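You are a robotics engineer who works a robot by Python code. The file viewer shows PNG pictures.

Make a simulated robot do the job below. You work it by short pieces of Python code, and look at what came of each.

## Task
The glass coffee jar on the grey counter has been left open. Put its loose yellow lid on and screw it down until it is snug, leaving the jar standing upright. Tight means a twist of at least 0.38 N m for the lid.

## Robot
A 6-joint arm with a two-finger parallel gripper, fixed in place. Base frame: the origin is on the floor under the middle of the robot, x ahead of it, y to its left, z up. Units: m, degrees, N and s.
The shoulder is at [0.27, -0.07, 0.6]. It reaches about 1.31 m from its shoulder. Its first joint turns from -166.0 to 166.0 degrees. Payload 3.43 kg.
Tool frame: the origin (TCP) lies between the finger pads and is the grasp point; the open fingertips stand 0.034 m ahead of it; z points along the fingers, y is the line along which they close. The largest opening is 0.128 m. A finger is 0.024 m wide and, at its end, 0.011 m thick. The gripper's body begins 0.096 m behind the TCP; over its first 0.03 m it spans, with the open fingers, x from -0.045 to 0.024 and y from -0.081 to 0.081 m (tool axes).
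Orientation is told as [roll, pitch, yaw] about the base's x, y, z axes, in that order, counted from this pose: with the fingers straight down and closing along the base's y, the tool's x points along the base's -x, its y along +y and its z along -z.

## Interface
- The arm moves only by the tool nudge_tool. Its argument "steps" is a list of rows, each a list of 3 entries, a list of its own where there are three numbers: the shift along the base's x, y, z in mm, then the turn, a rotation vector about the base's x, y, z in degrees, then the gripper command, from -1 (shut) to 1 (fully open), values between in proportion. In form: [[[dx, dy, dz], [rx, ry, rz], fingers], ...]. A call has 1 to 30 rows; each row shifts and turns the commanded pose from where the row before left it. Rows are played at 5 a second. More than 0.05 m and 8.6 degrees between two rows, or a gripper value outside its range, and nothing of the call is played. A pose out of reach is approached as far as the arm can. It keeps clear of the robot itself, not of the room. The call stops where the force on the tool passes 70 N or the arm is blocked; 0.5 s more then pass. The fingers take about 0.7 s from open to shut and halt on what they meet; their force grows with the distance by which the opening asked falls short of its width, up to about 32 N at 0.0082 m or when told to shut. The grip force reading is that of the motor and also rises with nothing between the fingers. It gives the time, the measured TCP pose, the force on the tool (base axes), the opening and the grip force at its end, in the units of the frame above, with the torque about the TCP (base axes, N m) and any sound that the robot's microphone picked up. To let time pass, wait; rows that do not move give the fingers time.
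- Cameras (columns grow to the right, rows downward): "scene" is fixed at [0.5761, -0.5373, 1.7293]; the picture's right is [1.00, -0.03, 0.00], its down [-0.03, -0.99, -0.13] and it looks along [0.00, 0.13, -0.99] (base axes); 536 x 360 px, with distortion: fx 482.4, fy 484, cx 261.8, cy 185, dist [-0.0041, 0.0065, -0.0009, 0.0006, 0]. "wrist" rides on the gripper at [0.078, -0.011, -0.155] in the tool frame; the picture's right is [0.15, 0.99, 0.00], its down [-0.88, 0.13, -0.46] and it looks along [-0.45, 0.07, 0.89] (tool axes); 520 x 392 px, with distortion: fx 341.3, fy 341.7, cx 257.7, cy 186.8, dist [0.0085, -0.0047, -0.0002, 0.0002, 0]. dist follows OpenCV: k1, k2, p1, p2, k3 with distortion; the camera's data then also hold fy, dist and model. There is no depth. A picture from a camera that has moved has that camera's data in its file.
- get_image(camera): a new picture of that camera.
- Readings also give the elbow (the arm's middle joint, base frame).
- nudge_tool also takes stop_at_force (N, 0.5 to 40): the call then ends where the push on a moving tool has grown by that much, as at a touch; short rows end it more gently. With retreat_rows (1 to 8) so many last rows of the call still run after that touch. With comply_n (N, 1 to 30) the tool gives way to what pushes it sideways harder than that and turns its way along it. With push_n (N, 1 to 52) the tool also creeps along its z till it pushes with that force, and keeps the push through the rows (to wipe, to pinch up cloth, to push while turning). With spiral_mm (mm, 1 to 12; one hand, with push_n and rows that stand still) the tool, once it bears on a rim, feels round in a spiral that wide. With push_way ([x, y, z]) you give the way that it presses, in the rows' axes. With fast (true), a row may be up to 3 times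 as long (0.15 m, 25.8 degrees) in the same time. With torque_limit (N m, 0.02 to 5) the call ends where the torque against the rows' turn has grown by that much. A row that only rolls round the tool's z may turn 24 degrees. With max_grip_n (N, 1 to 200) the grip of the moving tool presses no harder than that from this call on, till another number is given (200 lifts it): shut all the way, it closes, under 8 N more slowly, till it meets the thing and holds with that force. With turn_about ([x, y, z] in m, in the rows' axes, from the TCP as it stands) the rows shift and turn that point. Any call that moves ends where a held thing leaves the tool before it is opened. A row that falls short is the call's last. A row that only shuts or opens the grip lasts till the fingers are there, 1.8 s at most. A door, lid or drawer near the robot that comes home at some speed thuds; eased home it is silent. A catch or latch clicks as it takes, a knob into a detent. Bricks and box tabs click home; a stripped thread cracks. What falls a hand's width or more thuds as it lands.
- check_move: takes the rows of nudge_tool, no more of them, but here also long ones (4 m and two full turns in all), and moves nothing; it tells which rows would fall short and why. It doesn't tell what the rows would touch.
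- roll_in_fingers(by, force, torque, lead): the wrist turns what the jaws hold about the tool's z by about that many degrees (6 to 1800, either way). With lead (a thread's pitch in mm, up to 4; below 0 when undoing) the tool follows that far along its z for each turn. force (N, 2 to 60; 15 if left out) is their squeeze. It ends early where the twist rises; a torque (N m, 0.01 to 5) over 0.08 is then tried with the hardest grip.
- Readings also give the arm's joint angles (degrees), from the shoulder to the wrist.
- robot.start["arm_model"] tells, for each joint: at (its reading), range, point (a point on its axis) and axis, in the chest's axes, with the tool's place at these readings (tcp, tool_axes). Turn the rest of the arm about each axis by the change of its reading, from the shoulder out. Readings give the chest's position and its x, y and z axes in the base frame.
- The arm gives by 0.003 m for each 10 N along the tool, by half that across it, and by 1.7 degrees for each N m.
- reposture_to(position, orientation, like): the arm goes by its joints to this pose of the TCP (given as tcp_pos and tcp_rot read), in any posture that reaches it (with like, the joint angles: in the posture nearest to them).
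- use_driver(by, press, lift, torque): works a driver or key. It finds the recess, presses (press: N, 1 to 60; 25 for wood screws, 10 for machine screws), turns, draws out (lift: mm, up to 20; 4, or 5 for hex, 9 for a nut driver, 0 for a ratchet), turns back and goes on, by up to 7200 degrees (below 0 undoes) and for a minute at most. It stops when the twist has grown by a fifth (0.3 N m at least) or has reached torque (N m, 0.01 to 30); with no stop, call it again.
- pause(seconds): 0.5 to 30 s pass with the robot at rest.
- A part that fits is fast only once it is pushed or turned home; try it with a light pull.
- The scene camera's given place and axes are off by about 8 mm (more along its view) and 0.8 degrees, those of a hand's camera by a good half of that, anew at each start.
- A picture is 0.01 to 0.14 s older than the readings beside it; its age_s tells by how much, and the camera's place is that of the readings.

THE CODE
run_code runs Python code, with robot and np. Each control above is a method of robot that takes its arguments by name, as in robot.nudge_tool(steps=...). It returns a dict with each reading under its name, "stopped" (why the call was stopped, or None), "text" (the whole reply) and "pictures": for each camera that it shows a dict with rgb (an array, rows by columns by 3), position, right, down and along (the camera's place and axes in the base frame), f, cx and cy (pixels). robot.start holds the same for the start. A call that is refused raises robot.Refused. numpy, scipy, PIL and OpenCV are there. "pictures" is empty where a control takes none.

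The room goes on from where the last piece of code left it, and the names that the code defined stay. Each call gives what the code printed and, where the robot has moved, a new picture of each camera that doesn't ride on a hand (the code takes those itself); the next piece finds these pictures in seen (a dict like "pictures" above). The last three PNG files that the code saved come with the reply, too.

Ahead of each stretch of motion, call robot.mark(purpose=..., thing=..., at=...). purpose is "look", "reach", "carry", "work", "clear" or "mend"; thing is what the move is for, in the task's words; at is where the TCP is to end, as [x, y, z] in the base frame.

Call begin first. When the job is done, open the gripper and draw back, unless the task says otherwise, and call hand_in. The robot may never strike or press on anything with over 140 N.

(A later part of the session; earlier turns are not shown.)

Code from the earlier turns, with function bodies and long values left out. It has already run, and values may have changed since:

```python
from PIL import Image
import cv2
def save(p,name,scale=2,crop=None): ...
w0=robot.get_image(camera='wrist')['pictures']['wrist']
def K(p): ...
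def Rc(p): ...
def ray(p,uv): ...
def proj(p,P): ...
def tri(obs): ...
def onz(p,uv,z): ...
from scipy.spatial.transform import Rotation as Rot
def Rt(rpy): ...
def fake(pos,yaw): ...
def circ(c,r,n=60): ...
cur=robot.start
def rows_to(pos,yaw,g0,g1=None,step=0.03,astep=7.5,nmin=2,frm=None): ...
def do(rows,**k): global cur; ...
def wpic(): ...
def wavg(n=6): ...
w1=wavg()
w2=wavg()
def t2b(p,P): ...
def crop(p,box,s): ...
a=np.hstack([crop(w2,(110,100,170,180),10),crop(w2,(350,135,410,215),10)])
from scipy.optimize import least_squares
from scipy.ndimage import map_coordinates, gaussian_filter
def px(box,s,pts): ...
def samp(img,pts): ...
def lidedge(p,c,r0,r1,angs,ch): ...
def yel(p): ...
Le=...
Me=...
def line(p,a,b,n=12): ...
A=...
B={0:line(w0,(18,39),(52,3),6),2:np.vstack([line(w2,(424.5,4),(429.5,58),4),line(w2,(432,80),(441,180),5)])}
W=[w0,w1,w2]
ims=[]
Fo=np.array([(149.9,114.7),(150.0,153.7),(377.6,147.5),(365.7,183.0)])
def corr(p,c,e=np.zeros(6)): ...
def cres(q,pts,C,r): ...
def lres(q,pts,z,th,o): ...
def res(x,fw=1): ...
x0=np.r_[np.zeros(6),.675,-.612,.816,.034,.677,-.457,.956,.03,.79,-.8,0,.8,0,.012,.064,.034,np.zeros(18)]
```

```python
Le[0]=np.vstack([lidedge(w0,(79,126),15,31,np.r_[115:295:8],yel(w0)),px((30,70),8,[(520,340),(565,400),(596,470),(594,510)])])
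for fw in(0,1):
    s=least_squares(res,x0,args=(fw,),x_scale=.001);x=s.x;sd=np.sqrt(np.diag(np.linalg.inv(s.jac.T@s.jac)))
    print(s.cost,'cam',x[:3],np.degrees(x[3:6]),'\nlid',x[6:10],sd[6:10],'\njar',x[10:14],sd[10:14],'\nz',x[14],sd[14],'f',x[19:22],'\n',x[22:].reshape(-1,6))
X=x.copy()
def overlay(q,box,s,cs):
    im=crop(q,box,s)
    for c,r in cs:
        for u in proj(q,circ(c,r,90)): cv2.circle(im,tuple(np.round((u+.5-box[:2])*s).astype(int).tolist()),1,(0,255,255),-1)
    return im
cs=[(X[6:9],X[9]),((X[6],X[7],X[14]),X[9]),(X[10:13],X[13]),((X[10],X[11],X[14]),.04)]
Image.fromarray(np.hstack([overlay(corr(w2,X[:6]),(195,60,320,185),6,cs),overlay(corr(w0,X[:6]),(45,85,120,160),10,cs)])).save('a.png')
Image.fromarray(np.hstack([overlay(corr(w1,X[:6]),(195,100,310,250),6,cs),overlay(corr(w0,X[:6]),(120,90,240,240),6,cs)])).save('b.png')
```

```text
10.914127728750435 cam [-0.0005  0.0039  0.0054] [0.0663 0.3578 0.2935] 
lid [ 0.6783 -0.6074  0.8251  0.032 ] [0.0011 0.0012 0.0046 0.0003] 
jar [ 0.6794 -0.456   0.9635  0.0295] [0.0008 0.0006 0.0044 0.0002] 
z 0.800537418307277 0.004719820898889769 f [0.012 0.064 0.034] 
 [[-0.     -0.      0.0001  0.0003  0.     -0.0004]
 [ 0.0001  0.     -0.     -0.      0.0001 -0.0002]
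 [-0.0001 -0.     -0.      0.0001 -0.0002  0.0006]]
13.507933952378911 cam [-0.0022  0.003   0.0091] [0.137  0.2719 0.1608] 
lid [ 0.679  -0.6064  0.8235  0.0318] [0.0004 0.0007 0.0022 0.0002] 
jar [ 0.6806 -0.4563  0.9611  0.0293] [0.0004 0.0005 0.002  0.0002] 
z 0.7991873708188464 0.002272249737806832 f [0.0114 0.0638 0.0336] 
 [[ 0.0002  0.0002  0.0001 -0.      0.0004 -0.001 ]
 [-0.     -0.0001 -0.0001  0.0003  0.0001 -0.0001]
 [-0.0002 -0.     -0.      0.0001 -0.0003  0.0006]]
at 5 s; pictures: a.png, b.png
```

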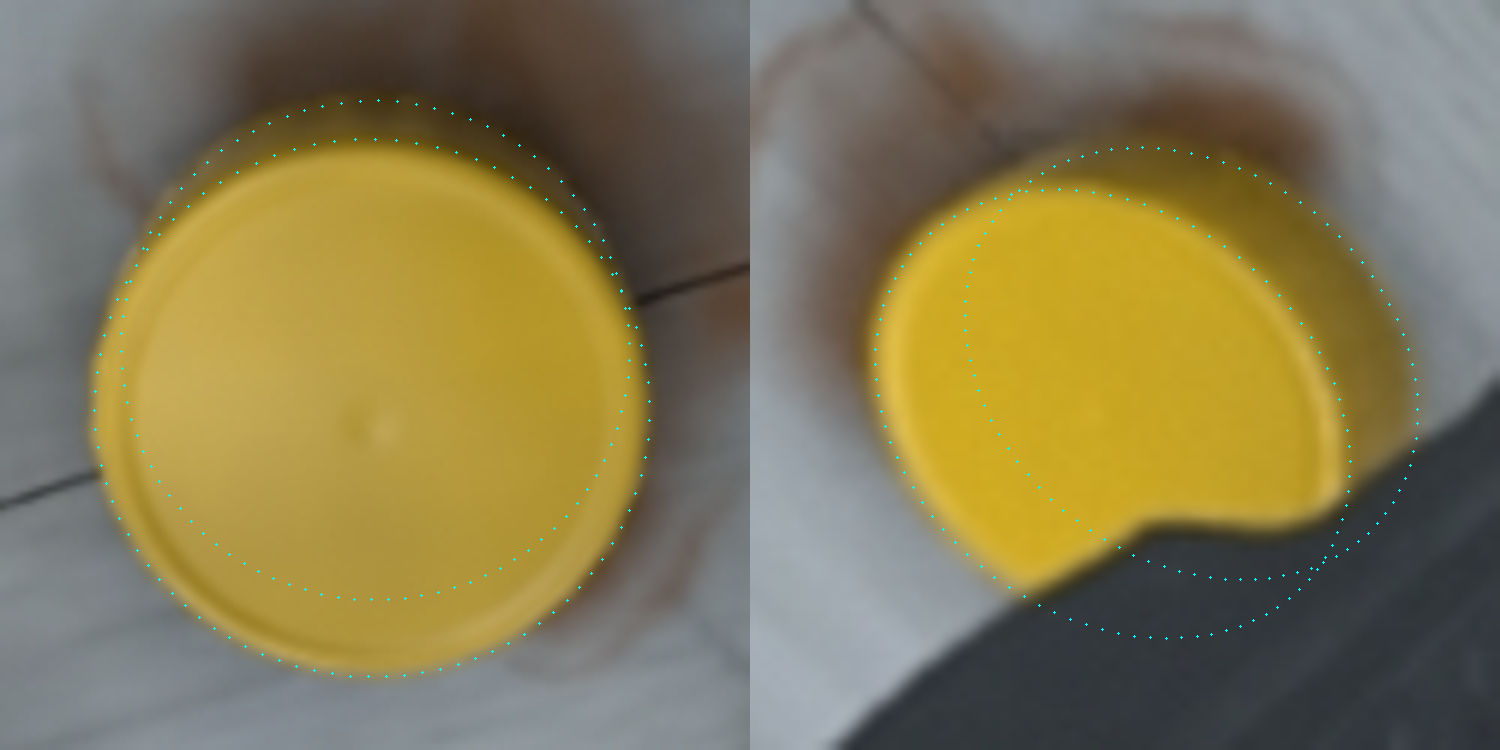

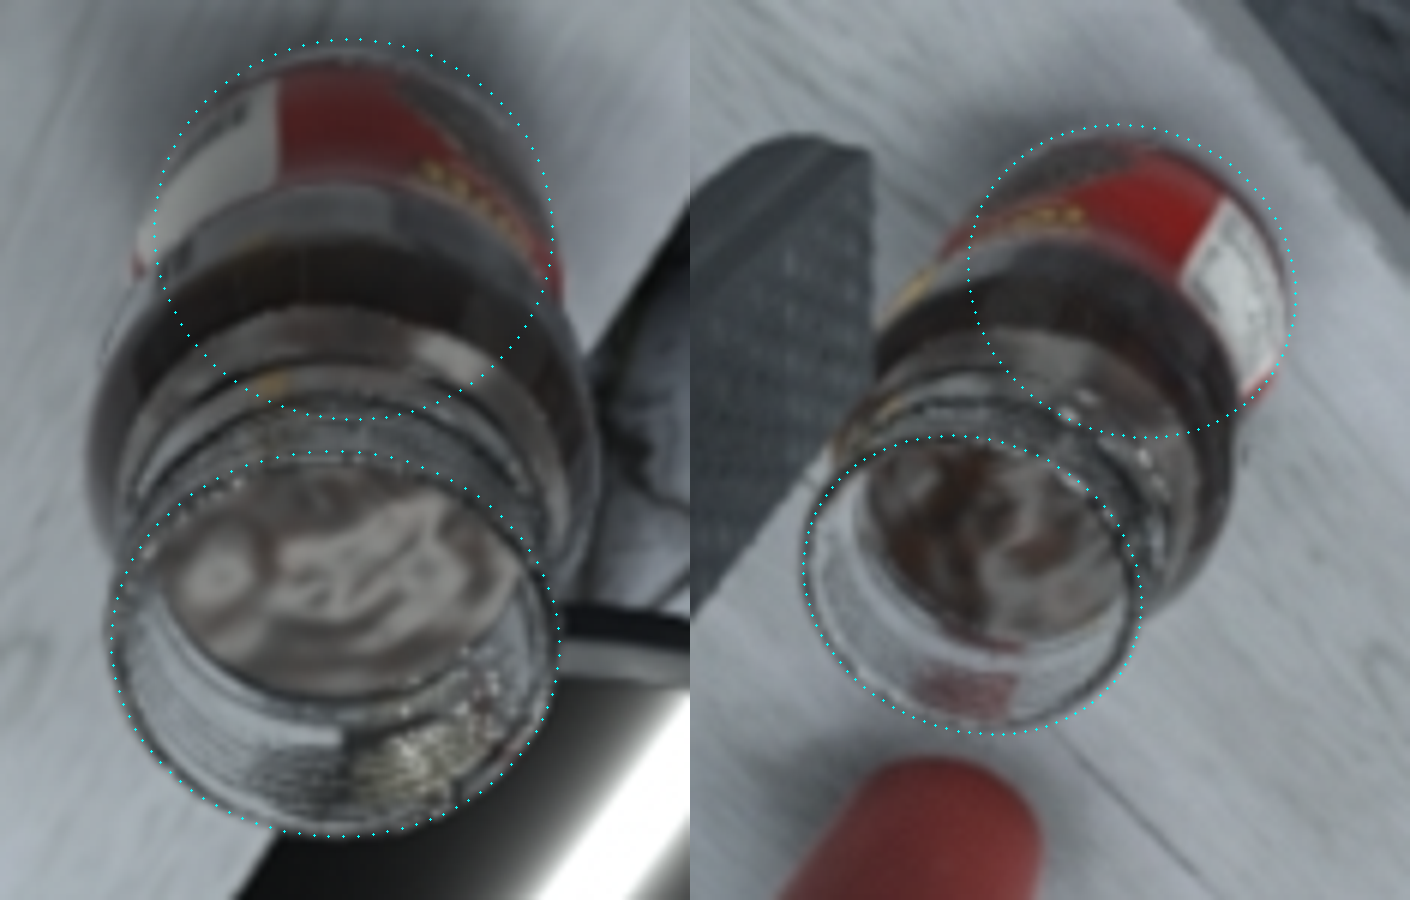

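```python
robot.mark(purpose='reach',thing='yellow lid',at=[0.679,-0.6065,0.838])
do(rows_to((.679,-.6065,.8375),108,1,0.35,step=0.018))
w3=wavg();q=corr(w3,X[:6])
Image.fromarray(overlay(q,(130,60,390,260),4,cs[:2])).save('a.png')
print(Rt(w3['rot']).T@(w3['position']-w3['tcp']))
```

```text
clock: 6.3
tcp_pos: [0.6784, -0.6083, 0.8339]
tcp_rot: [-0.1, 0.1, 108.0]
force: [0.3, -0.2, 0.6]
moment: [-0.02, 0.0, 0.0]
width: 0.0868
grip_force: 0.0
joint angles: [52.9, 14.4, 0.0, 87.2, 0.1, 78.3, -160.9]
elbow: [0.3816, -0.2163, 1.1412]
joints allow a turn about the tool's z of: [330.0, -10.0]
chest position: [0.2713, -0.0007, 0.5982]
chest axes: [[1.0, 0.0, -0.0015], [0.0, 1.0, 0.0022], [0.0015, -0.0022, 1.0]]
[ 0.0773 -0.0101 -0.157 ]
at 6 s; pictures: scene, a.png
```

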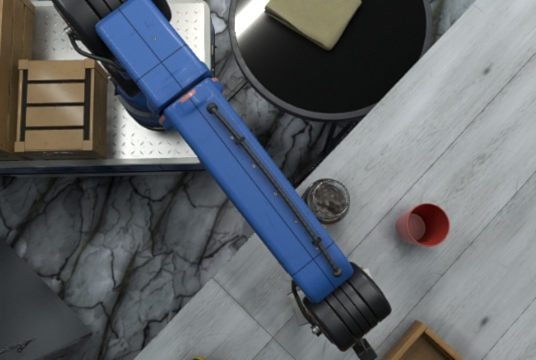

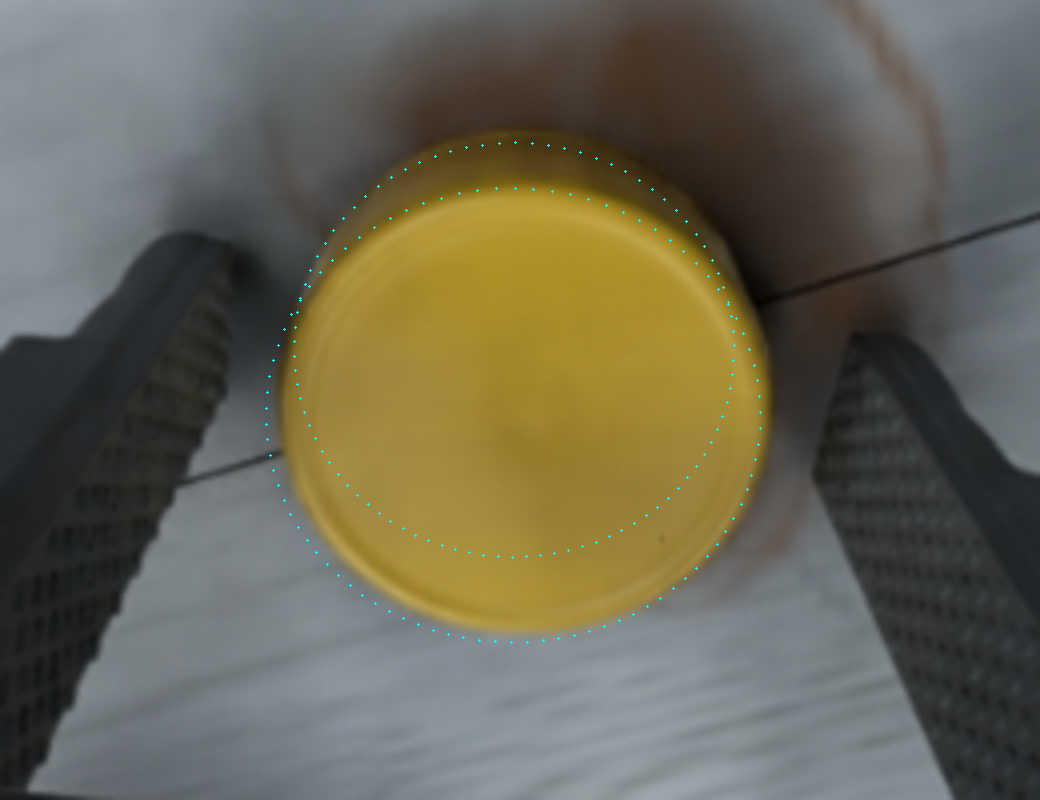

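```python
r=robot.get_image(camera='wrist');print(r['text'])
W=[w0,w1,w2,w3]
Le[3]=lidedge(w3,(261,162),48,68,np.r_[0:360:8],yel(w3))
save(w3,'b.png',2)
A[3]=np.vstack([line(w3,(180,179),(196,174),3),line(w3,(324,133.5),(386,114),6)])
x0=np.r_[X,np.zeros(6)]
s=least_squares(res,x0,args=(1,),x_scale=.001);x=s.x;sd=np.sqrt(np.diag(np.linalg.inv(s.jac.T@s.jac)))
print(s.cost,'cam',x[:3],np.degrees(x[3:6]),'\nlid',x[6:10],sd[6:10],'\njar',x[10:14],sd[10:14],'\nz',x[14],sd[14],'f',x[19:22],'\n',x[22:].reshape(-1,6))
X=x.copy()
# camera in the tool frame
def toolcam(c):
    ps=[corr(p,c) for p in W[:3]];q=dict(w0)
    q['position']=np.mean([Rt(p['rot']).T@(p['position']-p['tcp']) for p in ps],0)
    q['right'],q['down'],q['along']=np.mean([Rc(p)@Rt(p['rot']) for p in ps],0);return q
TC=toolcam(X[:6])
def lid_in_tool(pts): return least_squares(lambda c:cres(TC,pts,c,X[9]),[0,0,.012],x_scale=.001,loss='soft_l1').x
print('lid in tool',lid_in_tool(Le[3]))
print([onz(TC,u,X[21]) for u in px((130,60),4,[(232,245),(226,400),(851,333),(813,472)])])
```

```text
taken
20.287967961088302 cam [-0.0022  0.0033  0.0076] [0.0839 0.2731 0.1405] 
lid [ 0.6786 -0.6073  0.8234  0.0319] [0.0004 0.0006 0.0021 0.0001] 
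jar [ 0.6803 -0.4566  0.9618  0.0294] [0.0004 0.0005 0.002  0.0002] 
z 0.7990059850187877 0.0021152162371357325 f [0.0115 0.0643 0.0337] 
 [[ 0.0002  0.0002  0.0002 -0.      0.0004 -0.0008]
 [-0.0002 -0.0002 -0.0002  0.0004 -0.0002 -0.0001]
 [-0.0005 -0.0004 -0.0003  0.0007 -0.0007  0.0004]
 [ 0.0005  0.0004  0.0002 -0.0007  0.0006 -0.    ]]
lid in tool [-0.0007 -0.0013  0.0128]
[array([ 0.0111, -0.0438,  0.0337]), array([-0.0121, -0.0435,  0.0337]), array([0.0114, 0.0438, 0.0337]), array([-0.0107,  0.0439,  0.0337])]
at 6 s; pictures: b.png
```

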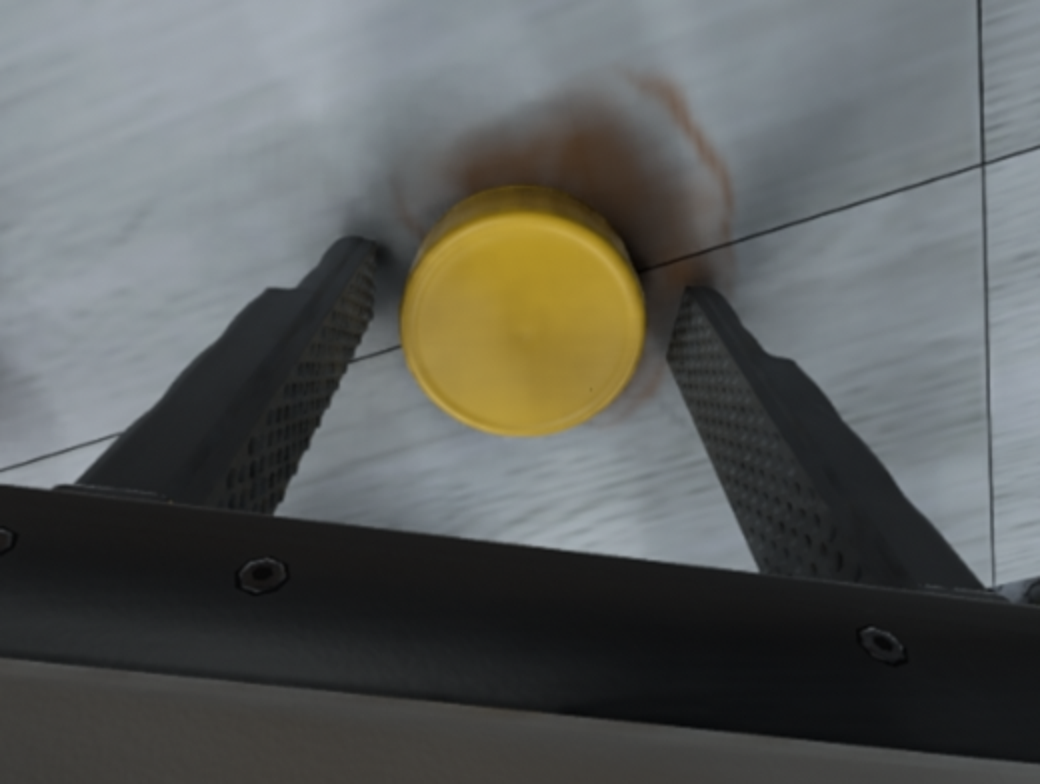

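```python
robot.mark(purpose='reach',thing='yellow lid',at=[0.6794,-0.6073,0.835])
do([[[0.8,1.1,1.0],[0,0,0],0.15],[[0,0,0],[0,0,0],-1]])
w4=wavg();save(w4,'a.png',2)
e=lidedge(w4,(263,162),48,68,np.r_[30:160:6,210:340:6],yel(w4));print(lid_in_tool(e))
```

```text
clock: 7.6
tcp_pos: [0.6783, -0.606, 0.8372]
tcp_rot: [0.2, 0.3, 108.0]
force: [0.8, 0.7, 0.0]
moment: [-0.02, -0.03, 0.01]
width: 0.0644
grip_force: 31.9
joint angles: [52.7, 14.2, 0.0, 87.2, -0.2, 78.3, -160.6]
elbow: [0.3807, -0.2173, 1.1453]
joints allow a turn about the tool's z of: [330.0, -10.0]
chest position: [0.2713, -0.0007, 0.5982]
chest axes: [[1.0, 0.0, -0.0015], [0.0, 1.0, 0.0022], [0.0015, -0.0022, 1.0]]
[0.0006 0.     0.014 ]
at 8 s; pictures: scene, a.png
```

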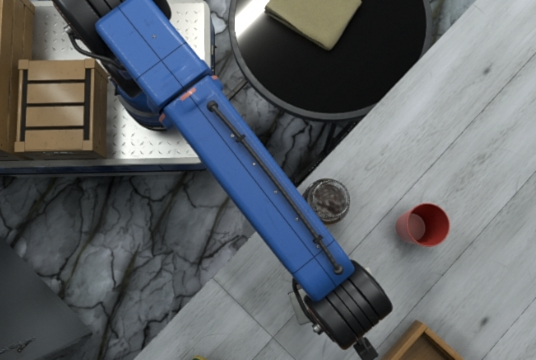

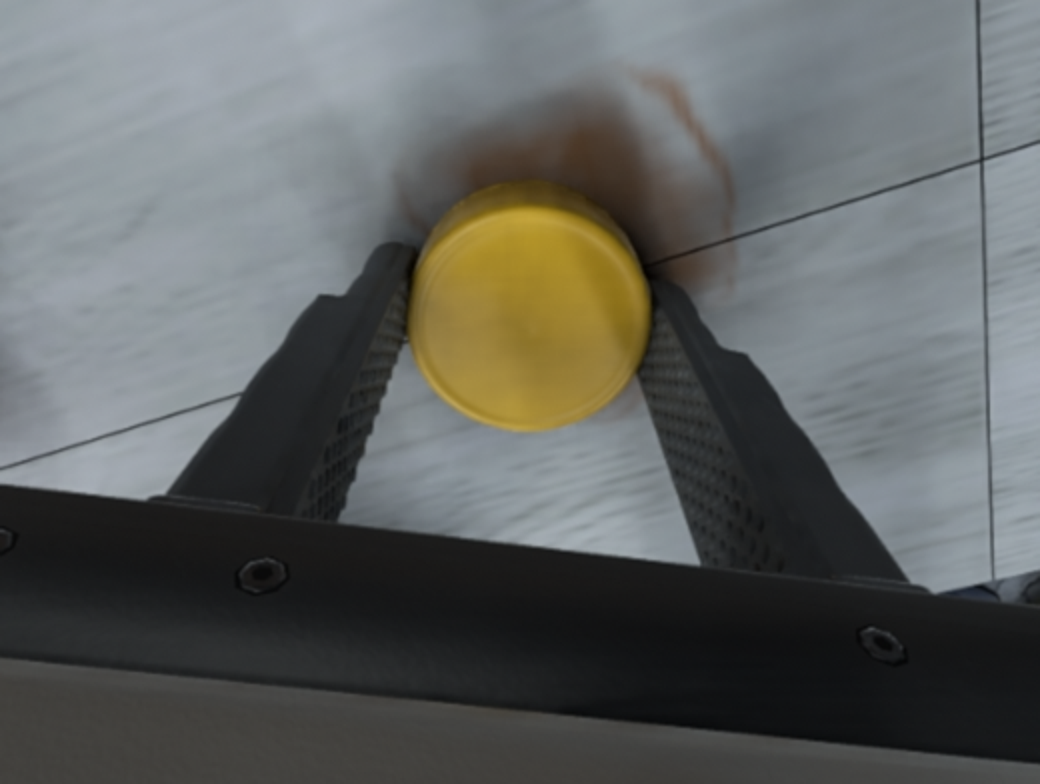

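```python
def bez(P,n):
    from math import comb
    P=np.array(P,float);t=np.linspace(0,1,400);m=len(P)-1
    C=sum(comb(m,i)*np.outer((1-t)**(m-i)*t**i,P[i]) for i in range(m+1))
    sl=np.r_[0,np.cumsum(np.linalg.norm(np.diff(C,axis=0),axis=1))]
    w=np.ones(n);w[0]=.35;w[1]=.75;w[-1]=.25;w[-2]=.65;u=np.r_[0,np.cumsum(w)]/w.sum()*sl[-1]
    return np.c_[[np.interp(u,sl,C[:,k]) for k in range(3)]].T
path=bez([[0,0,0],[0,0,160],[0,30,225],[1.7,150.7,197]],13);print(path)
robot.mark(purpose='carry',thing='yellow lid',at=[0.6803,-0.4566,0.99])
do([[d.tolist(),[0,0,10/13],-1] for d in np.diff(path,axis=0)])
w5=wavg();save(w5,'a.png',2)
e=lidedge(w5,(263,162),48,68,np.r_[30:160:6,210:340:6],yel(w5));print(lid_in_tool(e))
cs=[(X[10:13],X[13]),((X[10],X[11],X[14]),.04)]
Image.fromarray(overlay(corr(w5,X[:6]),(180,10,350,170),6,cs)).save('b.png')
print(Rt(w5['rot']).T@(w5['position']-w5['tcp']))
```

```text
[[  0.       0.       0.    ]
 [  0.       0.0387   9.7474]
 [  0.0005   0.4152  30.6313]
 [  0.0039   1.7113  58.4496]
 [  0.0145   4.2734  86.1782]
 [  0.0393   8.7089 113.6647]
 [  0.091   16.0282 140.5144]
 [  0.192   27.8823 165.6519]
 [  0.3749  46.2391 186.412 ]
 [  0.6528  70.8537 199.0864]
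 [  0.9925  98.3038 203.261 ]
 [  1.3593 126.0709 201.5932]
 [  1.6047 143.9014 198.4984]
 [  1.7    150.7    197.    ]]
clock: 10.6
tcp_pos: [0.681, -0.4563, 1.0342]
tcp_rot: [0.2, -0.1, 117.8]
force: [0.4, -0.6, -0.7]
moment: [-0.01, -0.03, 0.0]
width: 0.0644
grip_force: 32.3
joint angles: [43.1, 4.3, 0.0, 76.7, -0.1, 99.0, -160.9]
elbow: [0.3346, -0.1299, 1.169]
joints allow a turn about the tool's z of: [330.0, -10.0]
chest position: [0.2713, -0.0004, 0.5982]
chest axes: [[1.0, 0.0, -0.0015], [0.0, 1.0, 0.0017], [0.0015, -0.0017, 1.0]]
[ 0.0009 -0.0001  0.0133]
[ 0.0762 -0.0124 -0.1558]
at 11 s; pictures: scene, a.png, b.png
```

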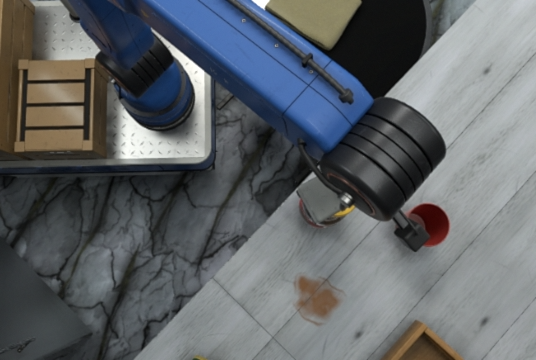

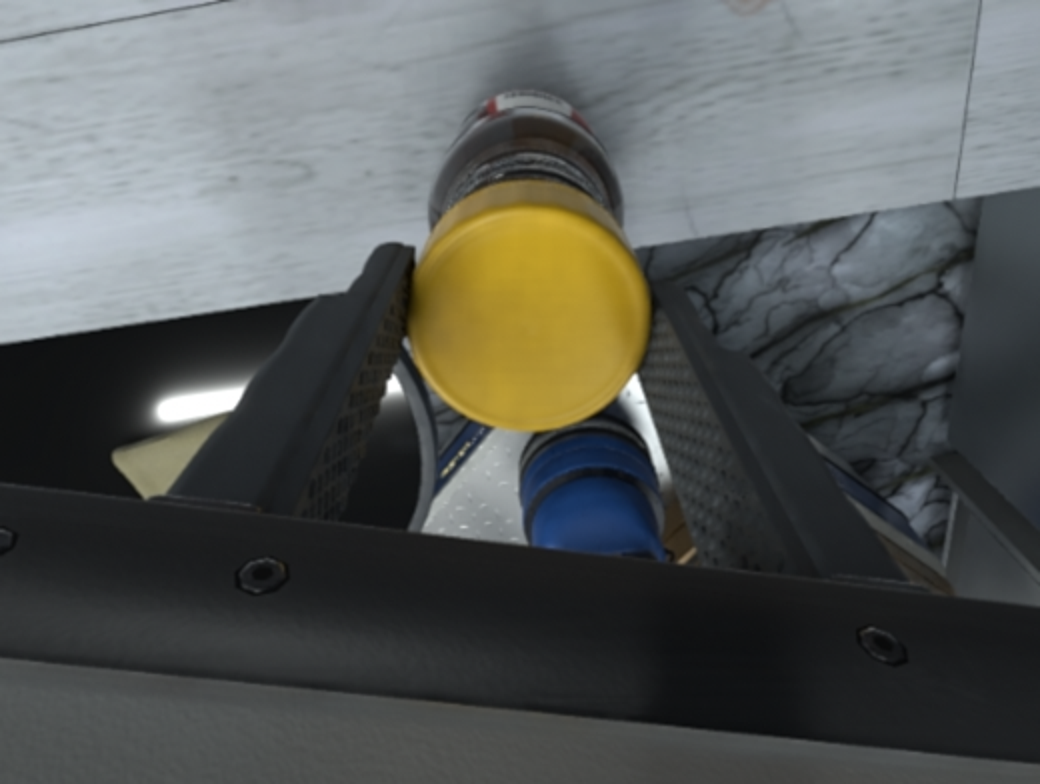

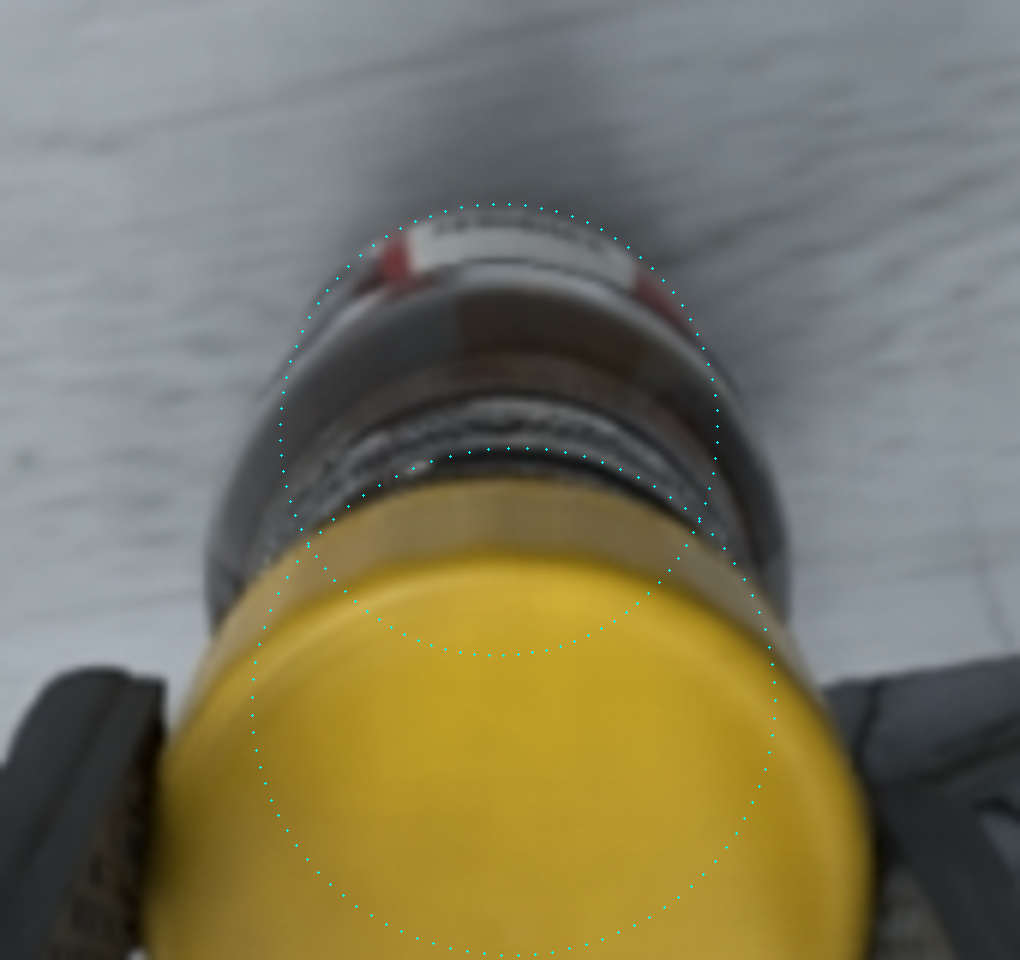

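```python
q=corr(w5,X[:6])
def to_tool(q,P): return TC['position']+Rc(TC).T@(Rc(q)@(np.array(P)-q['position']))
print('jar mouth in tool',to_tool(q,X[10:13]),'base',to_tool(q,[X[10],X[11],X[14]]))
# body silhouette: tangent rays to a vertical cylinder
def sil(q,pts,c,r):
    out=[]
    for u in pts:
        d=ray(q,u)[:2];d/=np.linalg.norm(d);v=c-q['position'][:2];out.append((d[0]*v[1]-d[1]*v[0]))
    return np.array(out)
box=(180,10)
print('w5',sil(q,px(box,6,[(205,575),(207,545),(792,590),(790,560),(262,405),(748,420)]),X[10:12],0))
print('w1',sil(corr(w1,X[:6],X[28:34]),px((195,100),8,[(112,610),(803,630),(178,340),(752,380)]),X[10:12],0))
cs2=[((X[10],X[11],z),r) for z,r in((X[12],X[13]),(.94,.0315),(.915,.041))]
Image.fromarray(np.hstack([overlay(q,(205,35,320,135),7,cs2),overlay(corr(w1,X[:6],X[28:34]),(195,130,310,230),7,cs2)])).save('b.png')
```

```text
jar mouth in tool [0.0008 0.0016 0.0726] base [0.0014 0.001  0.2354]
w5 [ 0.0372  0.0384 -0.0333 -0.0346  0.0402 -0.0388]
w1 [ 0.0387 -0.0391  0.0408 -0.0394]
at 11 s; pictures: b.png
```

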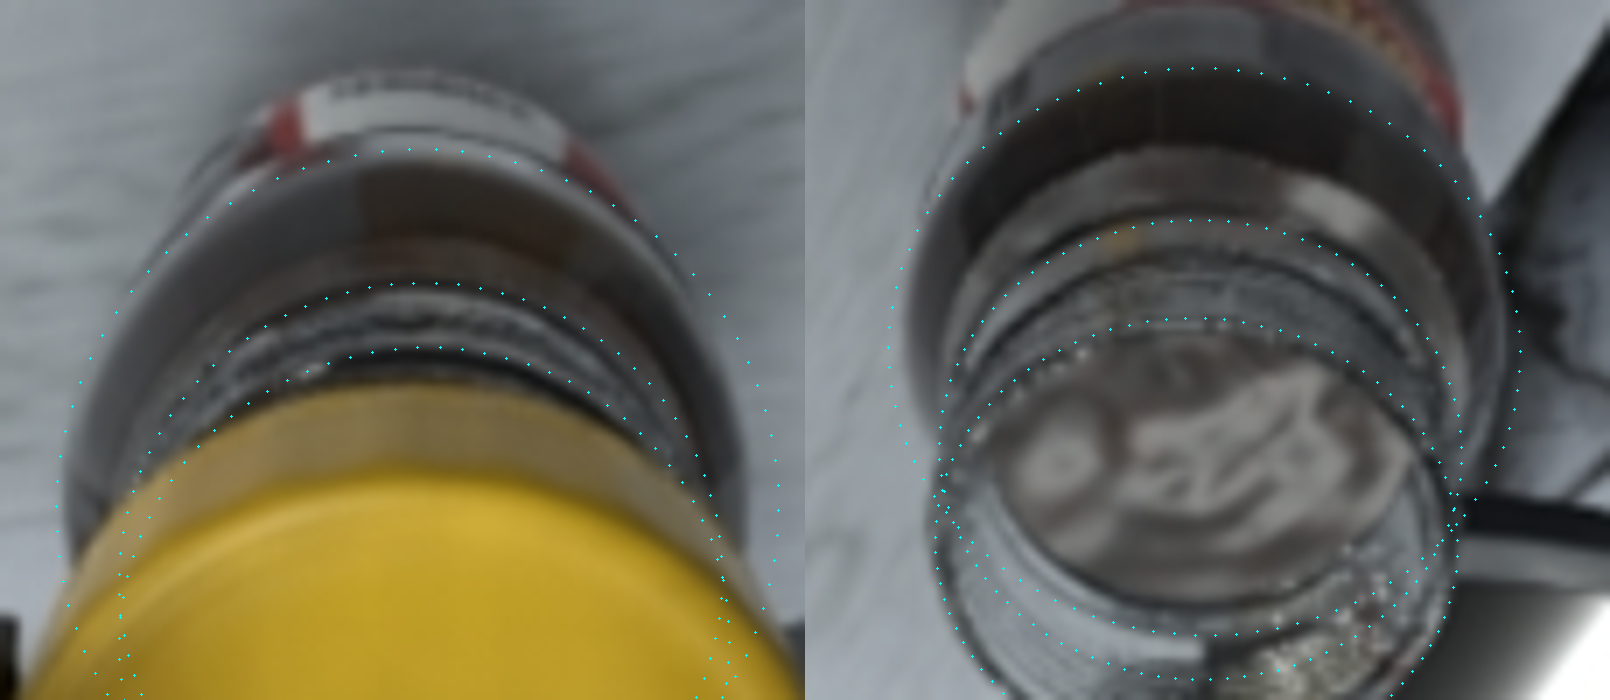

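```python
robot.mark(purpose='carry',thing='yellow lid',at=[0.6805,-0.4565,0.985])
do([[[0,0,-5],[0,0,0],-1]]*6+[[[0,0,-2],[0,0,0],-1]]*14,stop_at_force=4)
def look(name='a.png'):
    p=wavg();save(p,name,2)
    e=lidedge(p,(263,162),48,72,np.r_[30:160:6,210:340:6],yel(p));print('lid in tool',lid_in_tool(e),'tcp from cam',p['position']-Rt(p['rot'])@np.array([.0767,-.011,-.156]));return p
w6=look()
```

```text
clock: 14.9
tcp_pos: [0.6807, -0.4549, 0.9802]
tcp_rot: [0.2, 0.0, 117.8]
force: [-0.3, 0.6, 0.8]
moment: [-0.01, 0.0, 0.02]
width: 0.0644
grip_force: 32.2
joint angles: [43.0, 3.0, 0.0, 84.6, -0.2, 92.3, -160.9]
elbow: [0.3245, -0.1199, 1.1687]
joints allow a turn about the tool's z of: [330.0, -10.0]
chest position: [0.2713, -0.0003, 0.5982]
chest axes: [[1.0, 0.0, -0.0014], [0.0, 1.0, 0.0016], [0.0014, -0.0016, 1.0]]
stopped in row 19: the force on the tool changed by as much as was asked; the commanded pose now lies on the row's line, as far along as the tool got
lid in tool [ 0.0011 -0.0003  0.0131] tcp from cam [ 0.682  -0.4548  0.9807]
at 15 s; pictures: scene, a.png
```

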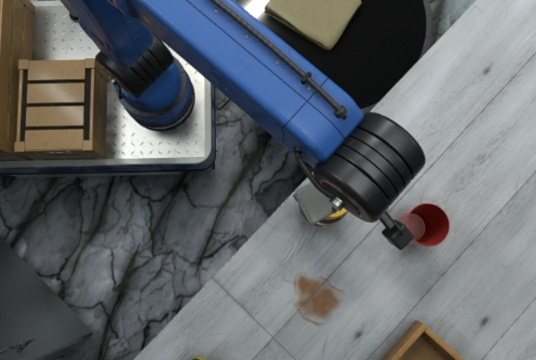

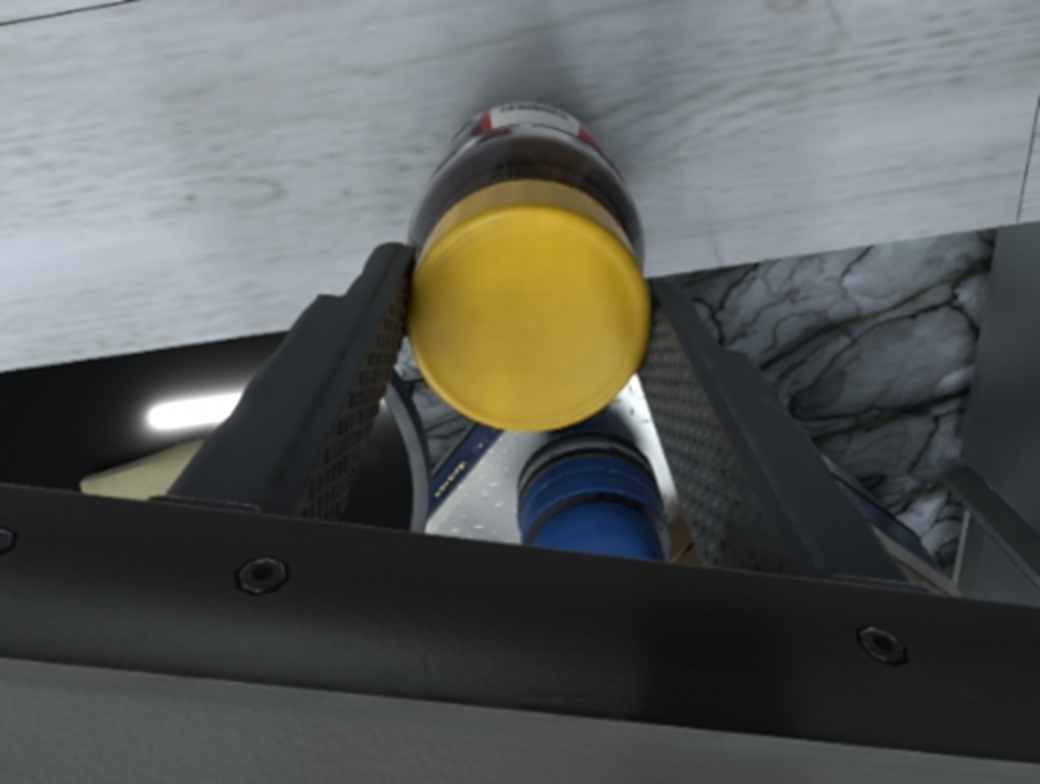

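```python
robot.mark(purpose='work',thing='yellow lid',at=[0.6807,-0.4555,0.978])
def ta(): return (Rt(cur['tcp_rot'])@np.array([.0007,0,0])).tolist()
do([[[0,0,0],[0,0,-8],-1]]*15,push_n=18,torque_limit=0.45,turn_about=ta())
w7=look()
```

```text
clock: 18.4
tcp_pos: [0.6814, -0.455, 0.9786]
tcp_rot: [-0.1, 0.0, -2.1]
force: [2.2, -1.8, 18.7]
moment: [0.0, -0.02, 0.11]
width: 0.0644
grip_force: 31.9
joint angles: [43.0, 3.2, 0.0, 84.7, -0.1, 91.9, -40.9]
elbow: [0.3259, -0.1208, 1.1675]
joints allow a turn about the tool's z of: [210.0, -130.0]
chest position: [0.2707, -0.0005, 0.5991]
chest axes: [[1.0, 0.0, -0.0011], [0.0, 1.0, 0.0012], [0.0011, -0.0012, 1.0]]
lid in tool [0.0022 0.0006 0.012 ] tcp from cam [ 0.681  -0.4562  0.9792]
at 18 s; pictures: scene, a.png
```

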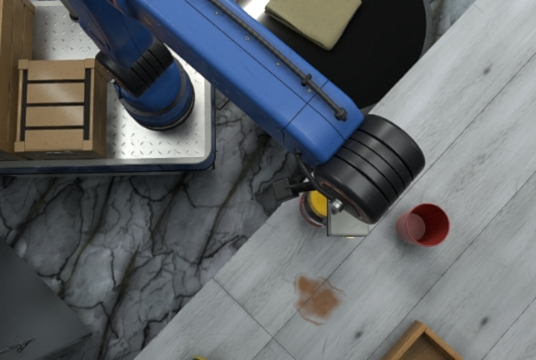

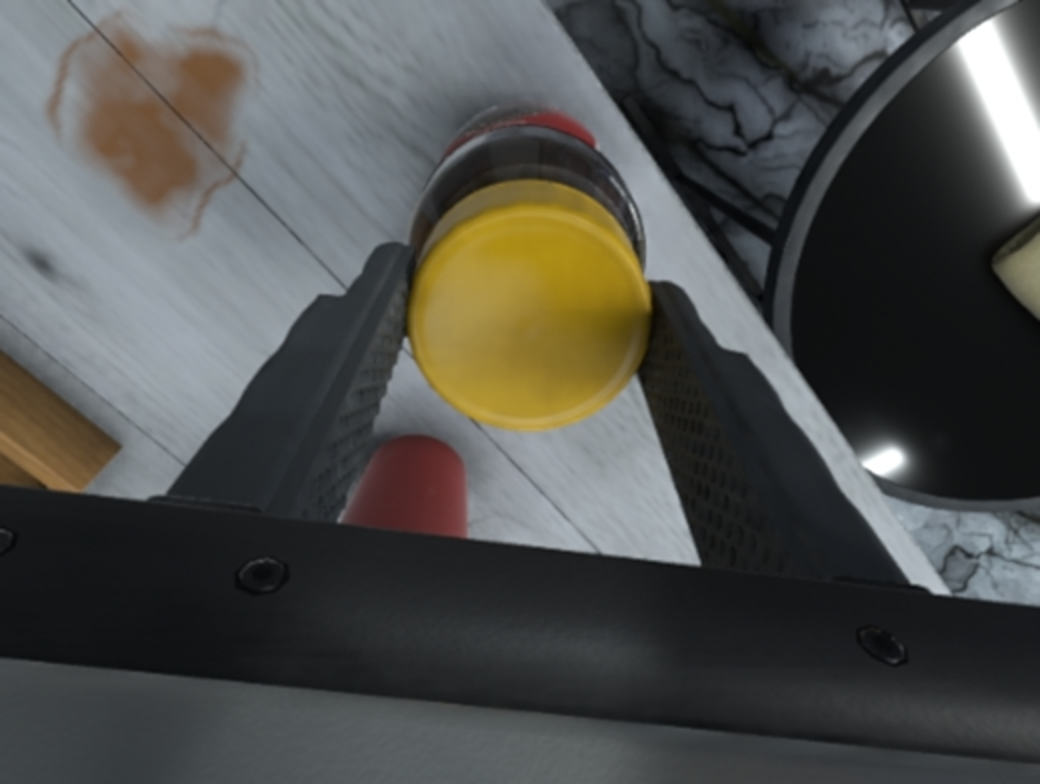

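```python
robot.mark(purpose='work',thing='yellow lid',at=[0.681,-0.4555,0.976])
do([[[0,0,0],[0,0,-7],-1]]*28,push_n=30,torque_limit=0.5,turn_about=ta())
w8=look()
def unwrap(p):
    q=corr(p,X[:6]);a=np.radians(np.arange(0,360,1/3));z=np.arange(.90,.795,-.0007)
    aa,zz=np.meshgrid(a,z);N=np.stack([np.cos(aa),np.sin(aa),0*aa],-1).reshape(-1,3)
    P=N*.04+np.c_[np.full(aa.size,X[10]),np.full(aa.size,X[11]),zz.ravel()]
    uv=proj(q,P).reshape(*aa.shape,2).astype(np.float32);im=cv2.remap(p['rgb'],uv[...,0],uv[...,1],cv2.INTER_CUBIC)
    im[(((q['position']-P)*N).sum(1)<0).reshape(aa.shape)]=0;im[:6,::90]=255;return im
Image.fromarray(np.vstack([unwrap(p) for p in (w0,w1,w2,w6,w7,w8)])).save('b.png')
```

```text
clock: 25.3
tcp_pos: [0.6807, -0.4555, 0.9777]
tcp_rot: [0.2, 0.3, 162.2]
force: [-2.0, -0.1, 29.8]
moment: [0.13, 0.15, 0.34]
width: 0.0644
grip_force: 32.1
joint angles: [43.2, 2.9, 0.0, 85.3, -0.1, 91.5, 154.7]
elbow: [0.3233, -0.1199, 1.1686]
joints allow a turn about the tool's z of: [10.0, -320.0]
chest position: [0.2704, -0.0002, 0.5992]
chest axes: [[1.0, 0.0, -0.0006], [0.0, 1.0, 0.0007], [0.0006, -0.0007, 1.0]]
lid in tool [ 0.0065 -0.0014  0.0049] tcp from cam [ 0.6804 -0.4558  0.9762]
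at 25 s; pictures: scene, a.png, b.png
```

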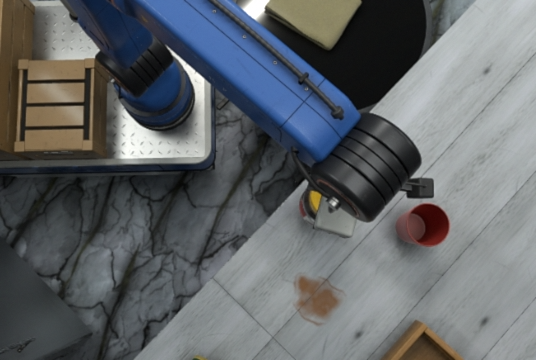

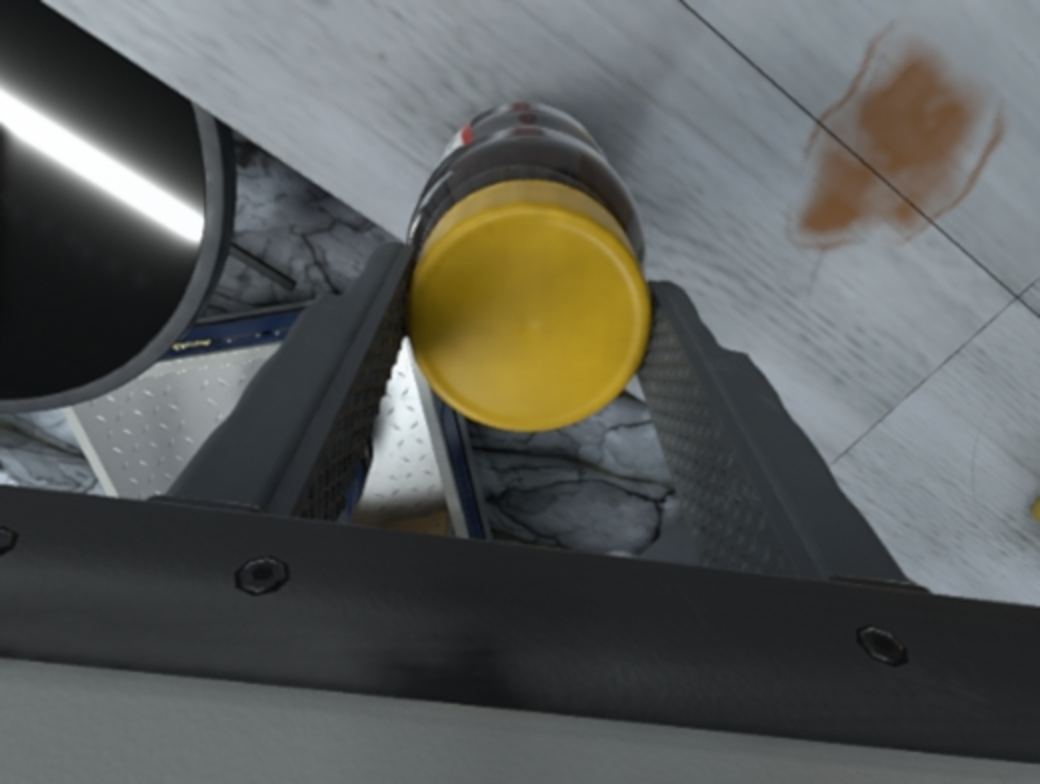

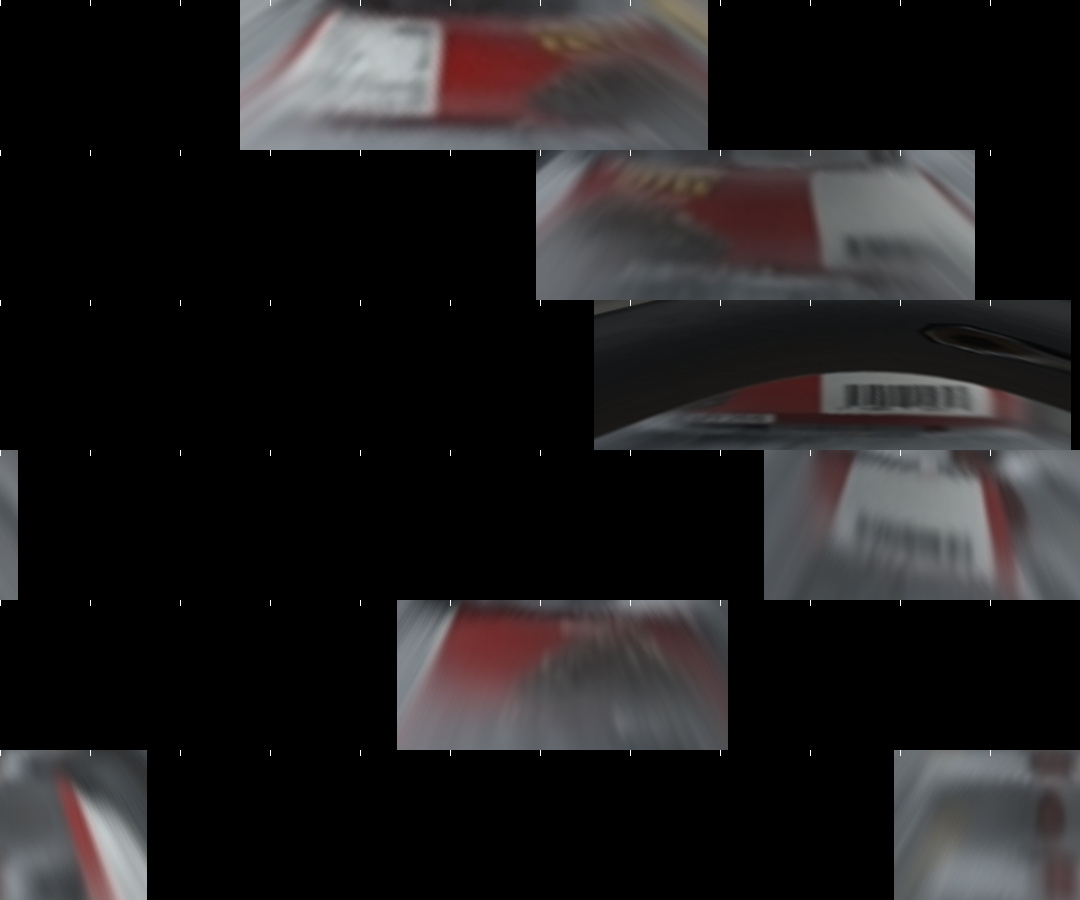

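```python
robot.mark(purpose='work',thing='yellow lid',at=[0.6807,-0.4555,0.9777])
do([[[0,0,0],[0,0,0],-1]]*5,push_n=1)
if cur['force'][2]<4:
    do([[[0,0,0],[0,0,a],-1] for a in [4]+[8]*8+[4]],push_n=1,torque_limit=0.2,turn_about=ta())
w9=look()
Image.fromarray(np.vstack([unwrap(p) for p in (w0,w1,w2,w6,w7,w8,w9)])).save('b.png')
```

```text
clock: 26.4
tcp_pos: [0.6809, -0.4555, 0.9778]
tcp_rot: [0.2, 0.2, 161.7]
force: [-0.7, 1.3, 0.3]
mean force: [-1.36, 1.15, 6.71]
moment: [0.02, 0.03, -0.02]
width: 0.0644
grip_force: 31.9
joint angles: [43.2, 2.8, 0.0, 85.2, 0.0, 91.6, 155.2]
elbow: [0.3233, -0.1213, 1.1682]
joints allow a turn about the tool's z of: [10.0, -320.0]
chest position: [0.2709, -0.0007, 0.5989]
chest axes: [[1.0, 0.0, -0.0014], [0.0, 1.0, 0.0015], [0.0014, -0.0015, 1.0]]
clock: 28.9
tcp_pos: [0.6806, -0.4556, 0.9761]
tcp_rot: [0.1, 0.2, -126.3]
force: [-1.0, -0.2, 3.3]
moment: [-0.03, 0.0, -0.08]
width: 0.0644
grip_force: 32.3
joint angles: [43.3, 3.0, 0.0, 85.0, 0.2, 91.8, 83.0]
elbow: [0.3256, -0.1205, 1.1698]
joints allow a turn about the tool's z of: [90.0, -250.0]
chest position: [0.2708, -0.0007, 0.5989]
chest axes: [[1.0, 0.0, -0.0014], [0.0, 1.0, 0.0015], [0.0014, -0.0015, 1.0]]
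lid in tool [ 0.0072 -0.001   0.0048] tcp from cam [ 0.6792 -0.4536  0.977 ]
at 29 s; pictures: scene, a.png, b.png
```

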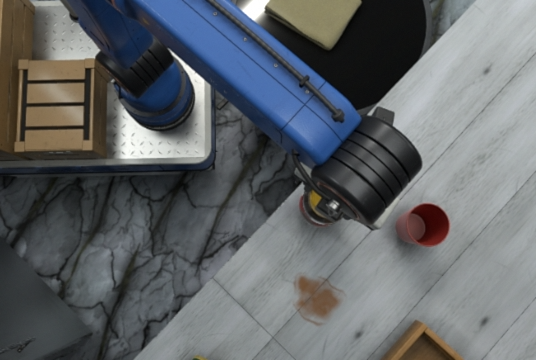

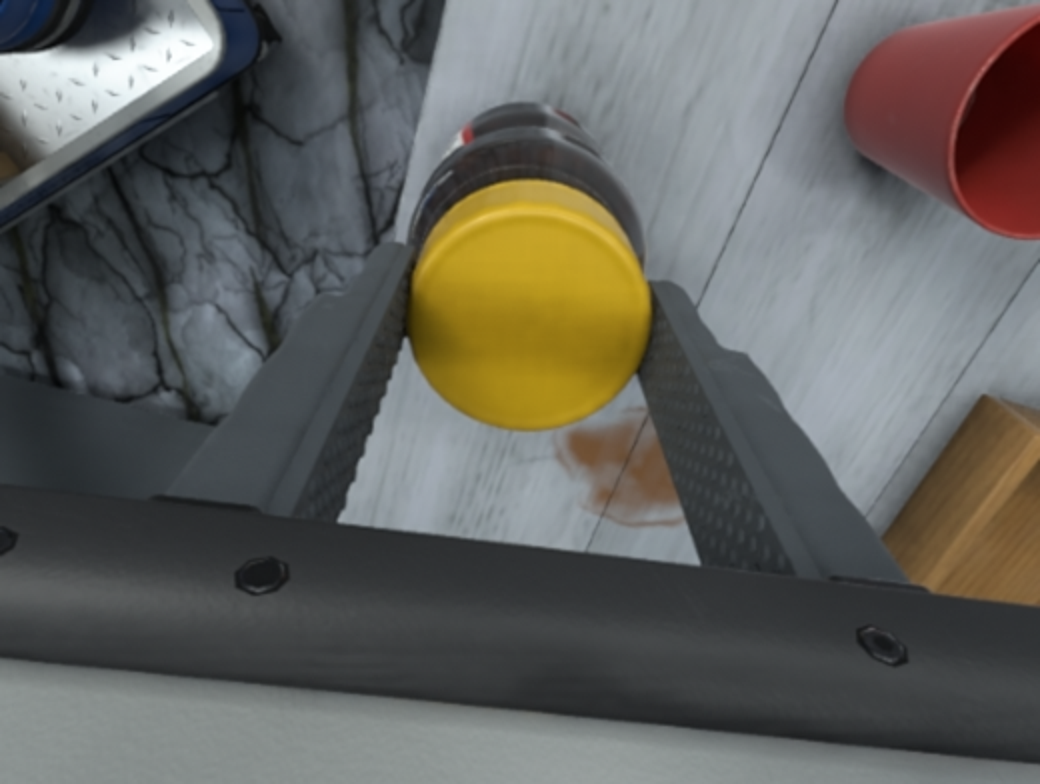

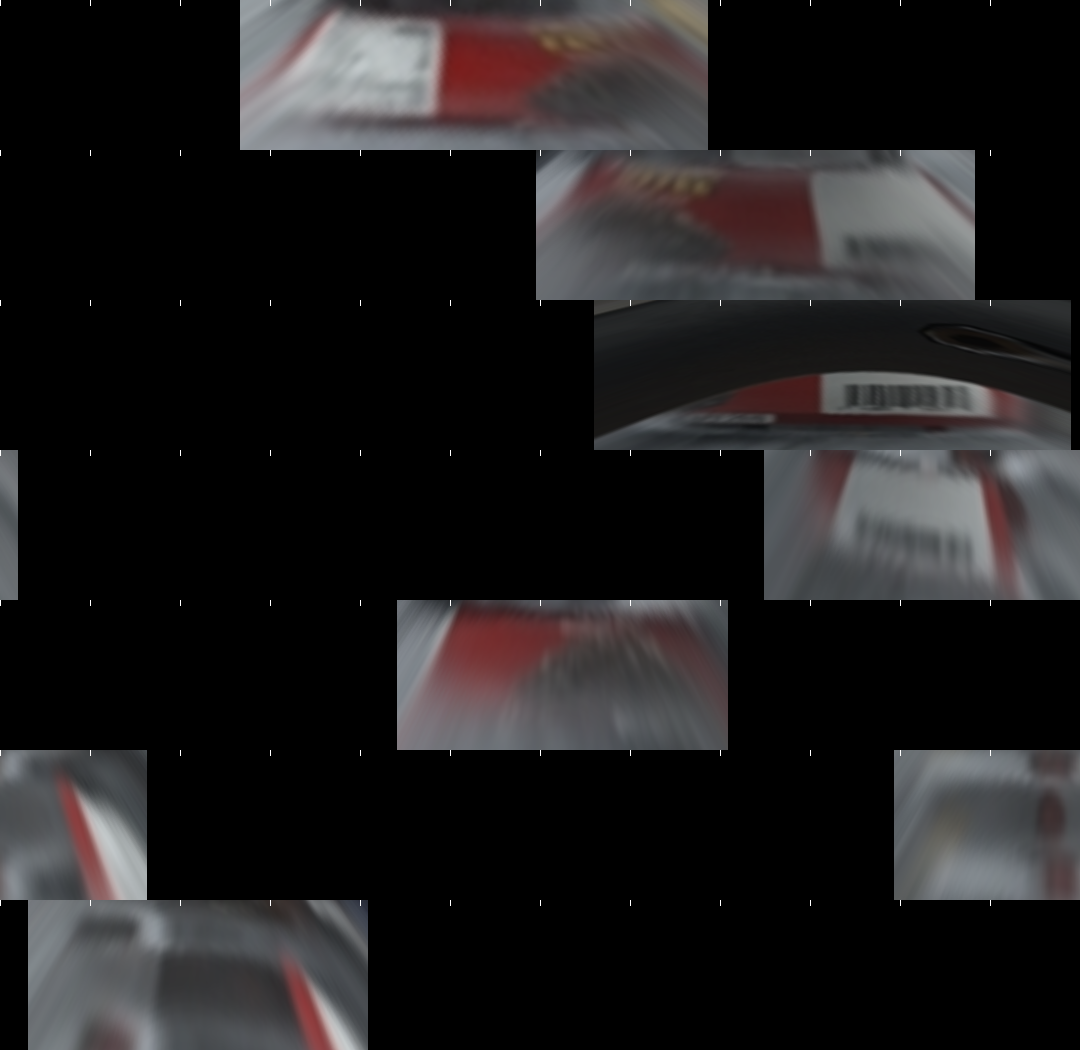

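```python
robot.mark(purpose='work',thing='yellow lid',at=[0.6807,-0.4555,0.976])
do([[[0,0,0],[0,0,0],-1]]*7+[[[0,0,0],[0,0,-2],-1]]*12,push_n=48,torque_limit=0.68,turn_about=ta())
w10=look()
Image.fromarray(np.vstack([crop(p,(190,40,340,130),7) for p in (w9,w10)])).save('b.png')
```

```text
clock: 35.6
tcp_pos: [0.6793, -0.4547, 0.976]
tcp_rot: [0.3, 0.2, -148.9]
force: [-0.3, 1.2, 46.7]
moment: [-0.07, 0.18, 0.47]
width: 0.0644
grip_force: 32.4
joint angles: [43.3, 2.8, 0.0, 85.6, 0.2, 91.1, 105.5]
elbow: [0.324, -0.118, 1.1706]
joints allow a turn about the tool's z of: [60.0, -280.0]
chest position: [0.2703, 0.0001, 0.5991]
chest axes: [[1.0, -0.0001, -0.0001], [0.0001, 1.0, 0.0002], [0.0001, -0.0002, 1.0]]
lid in tool [ 0.0073 -0.0011  0.003 ] tcp from cam [ 0.6784 -0.4549  0.9748]
at 36 s; pictures: scene, a.png, b.png
```

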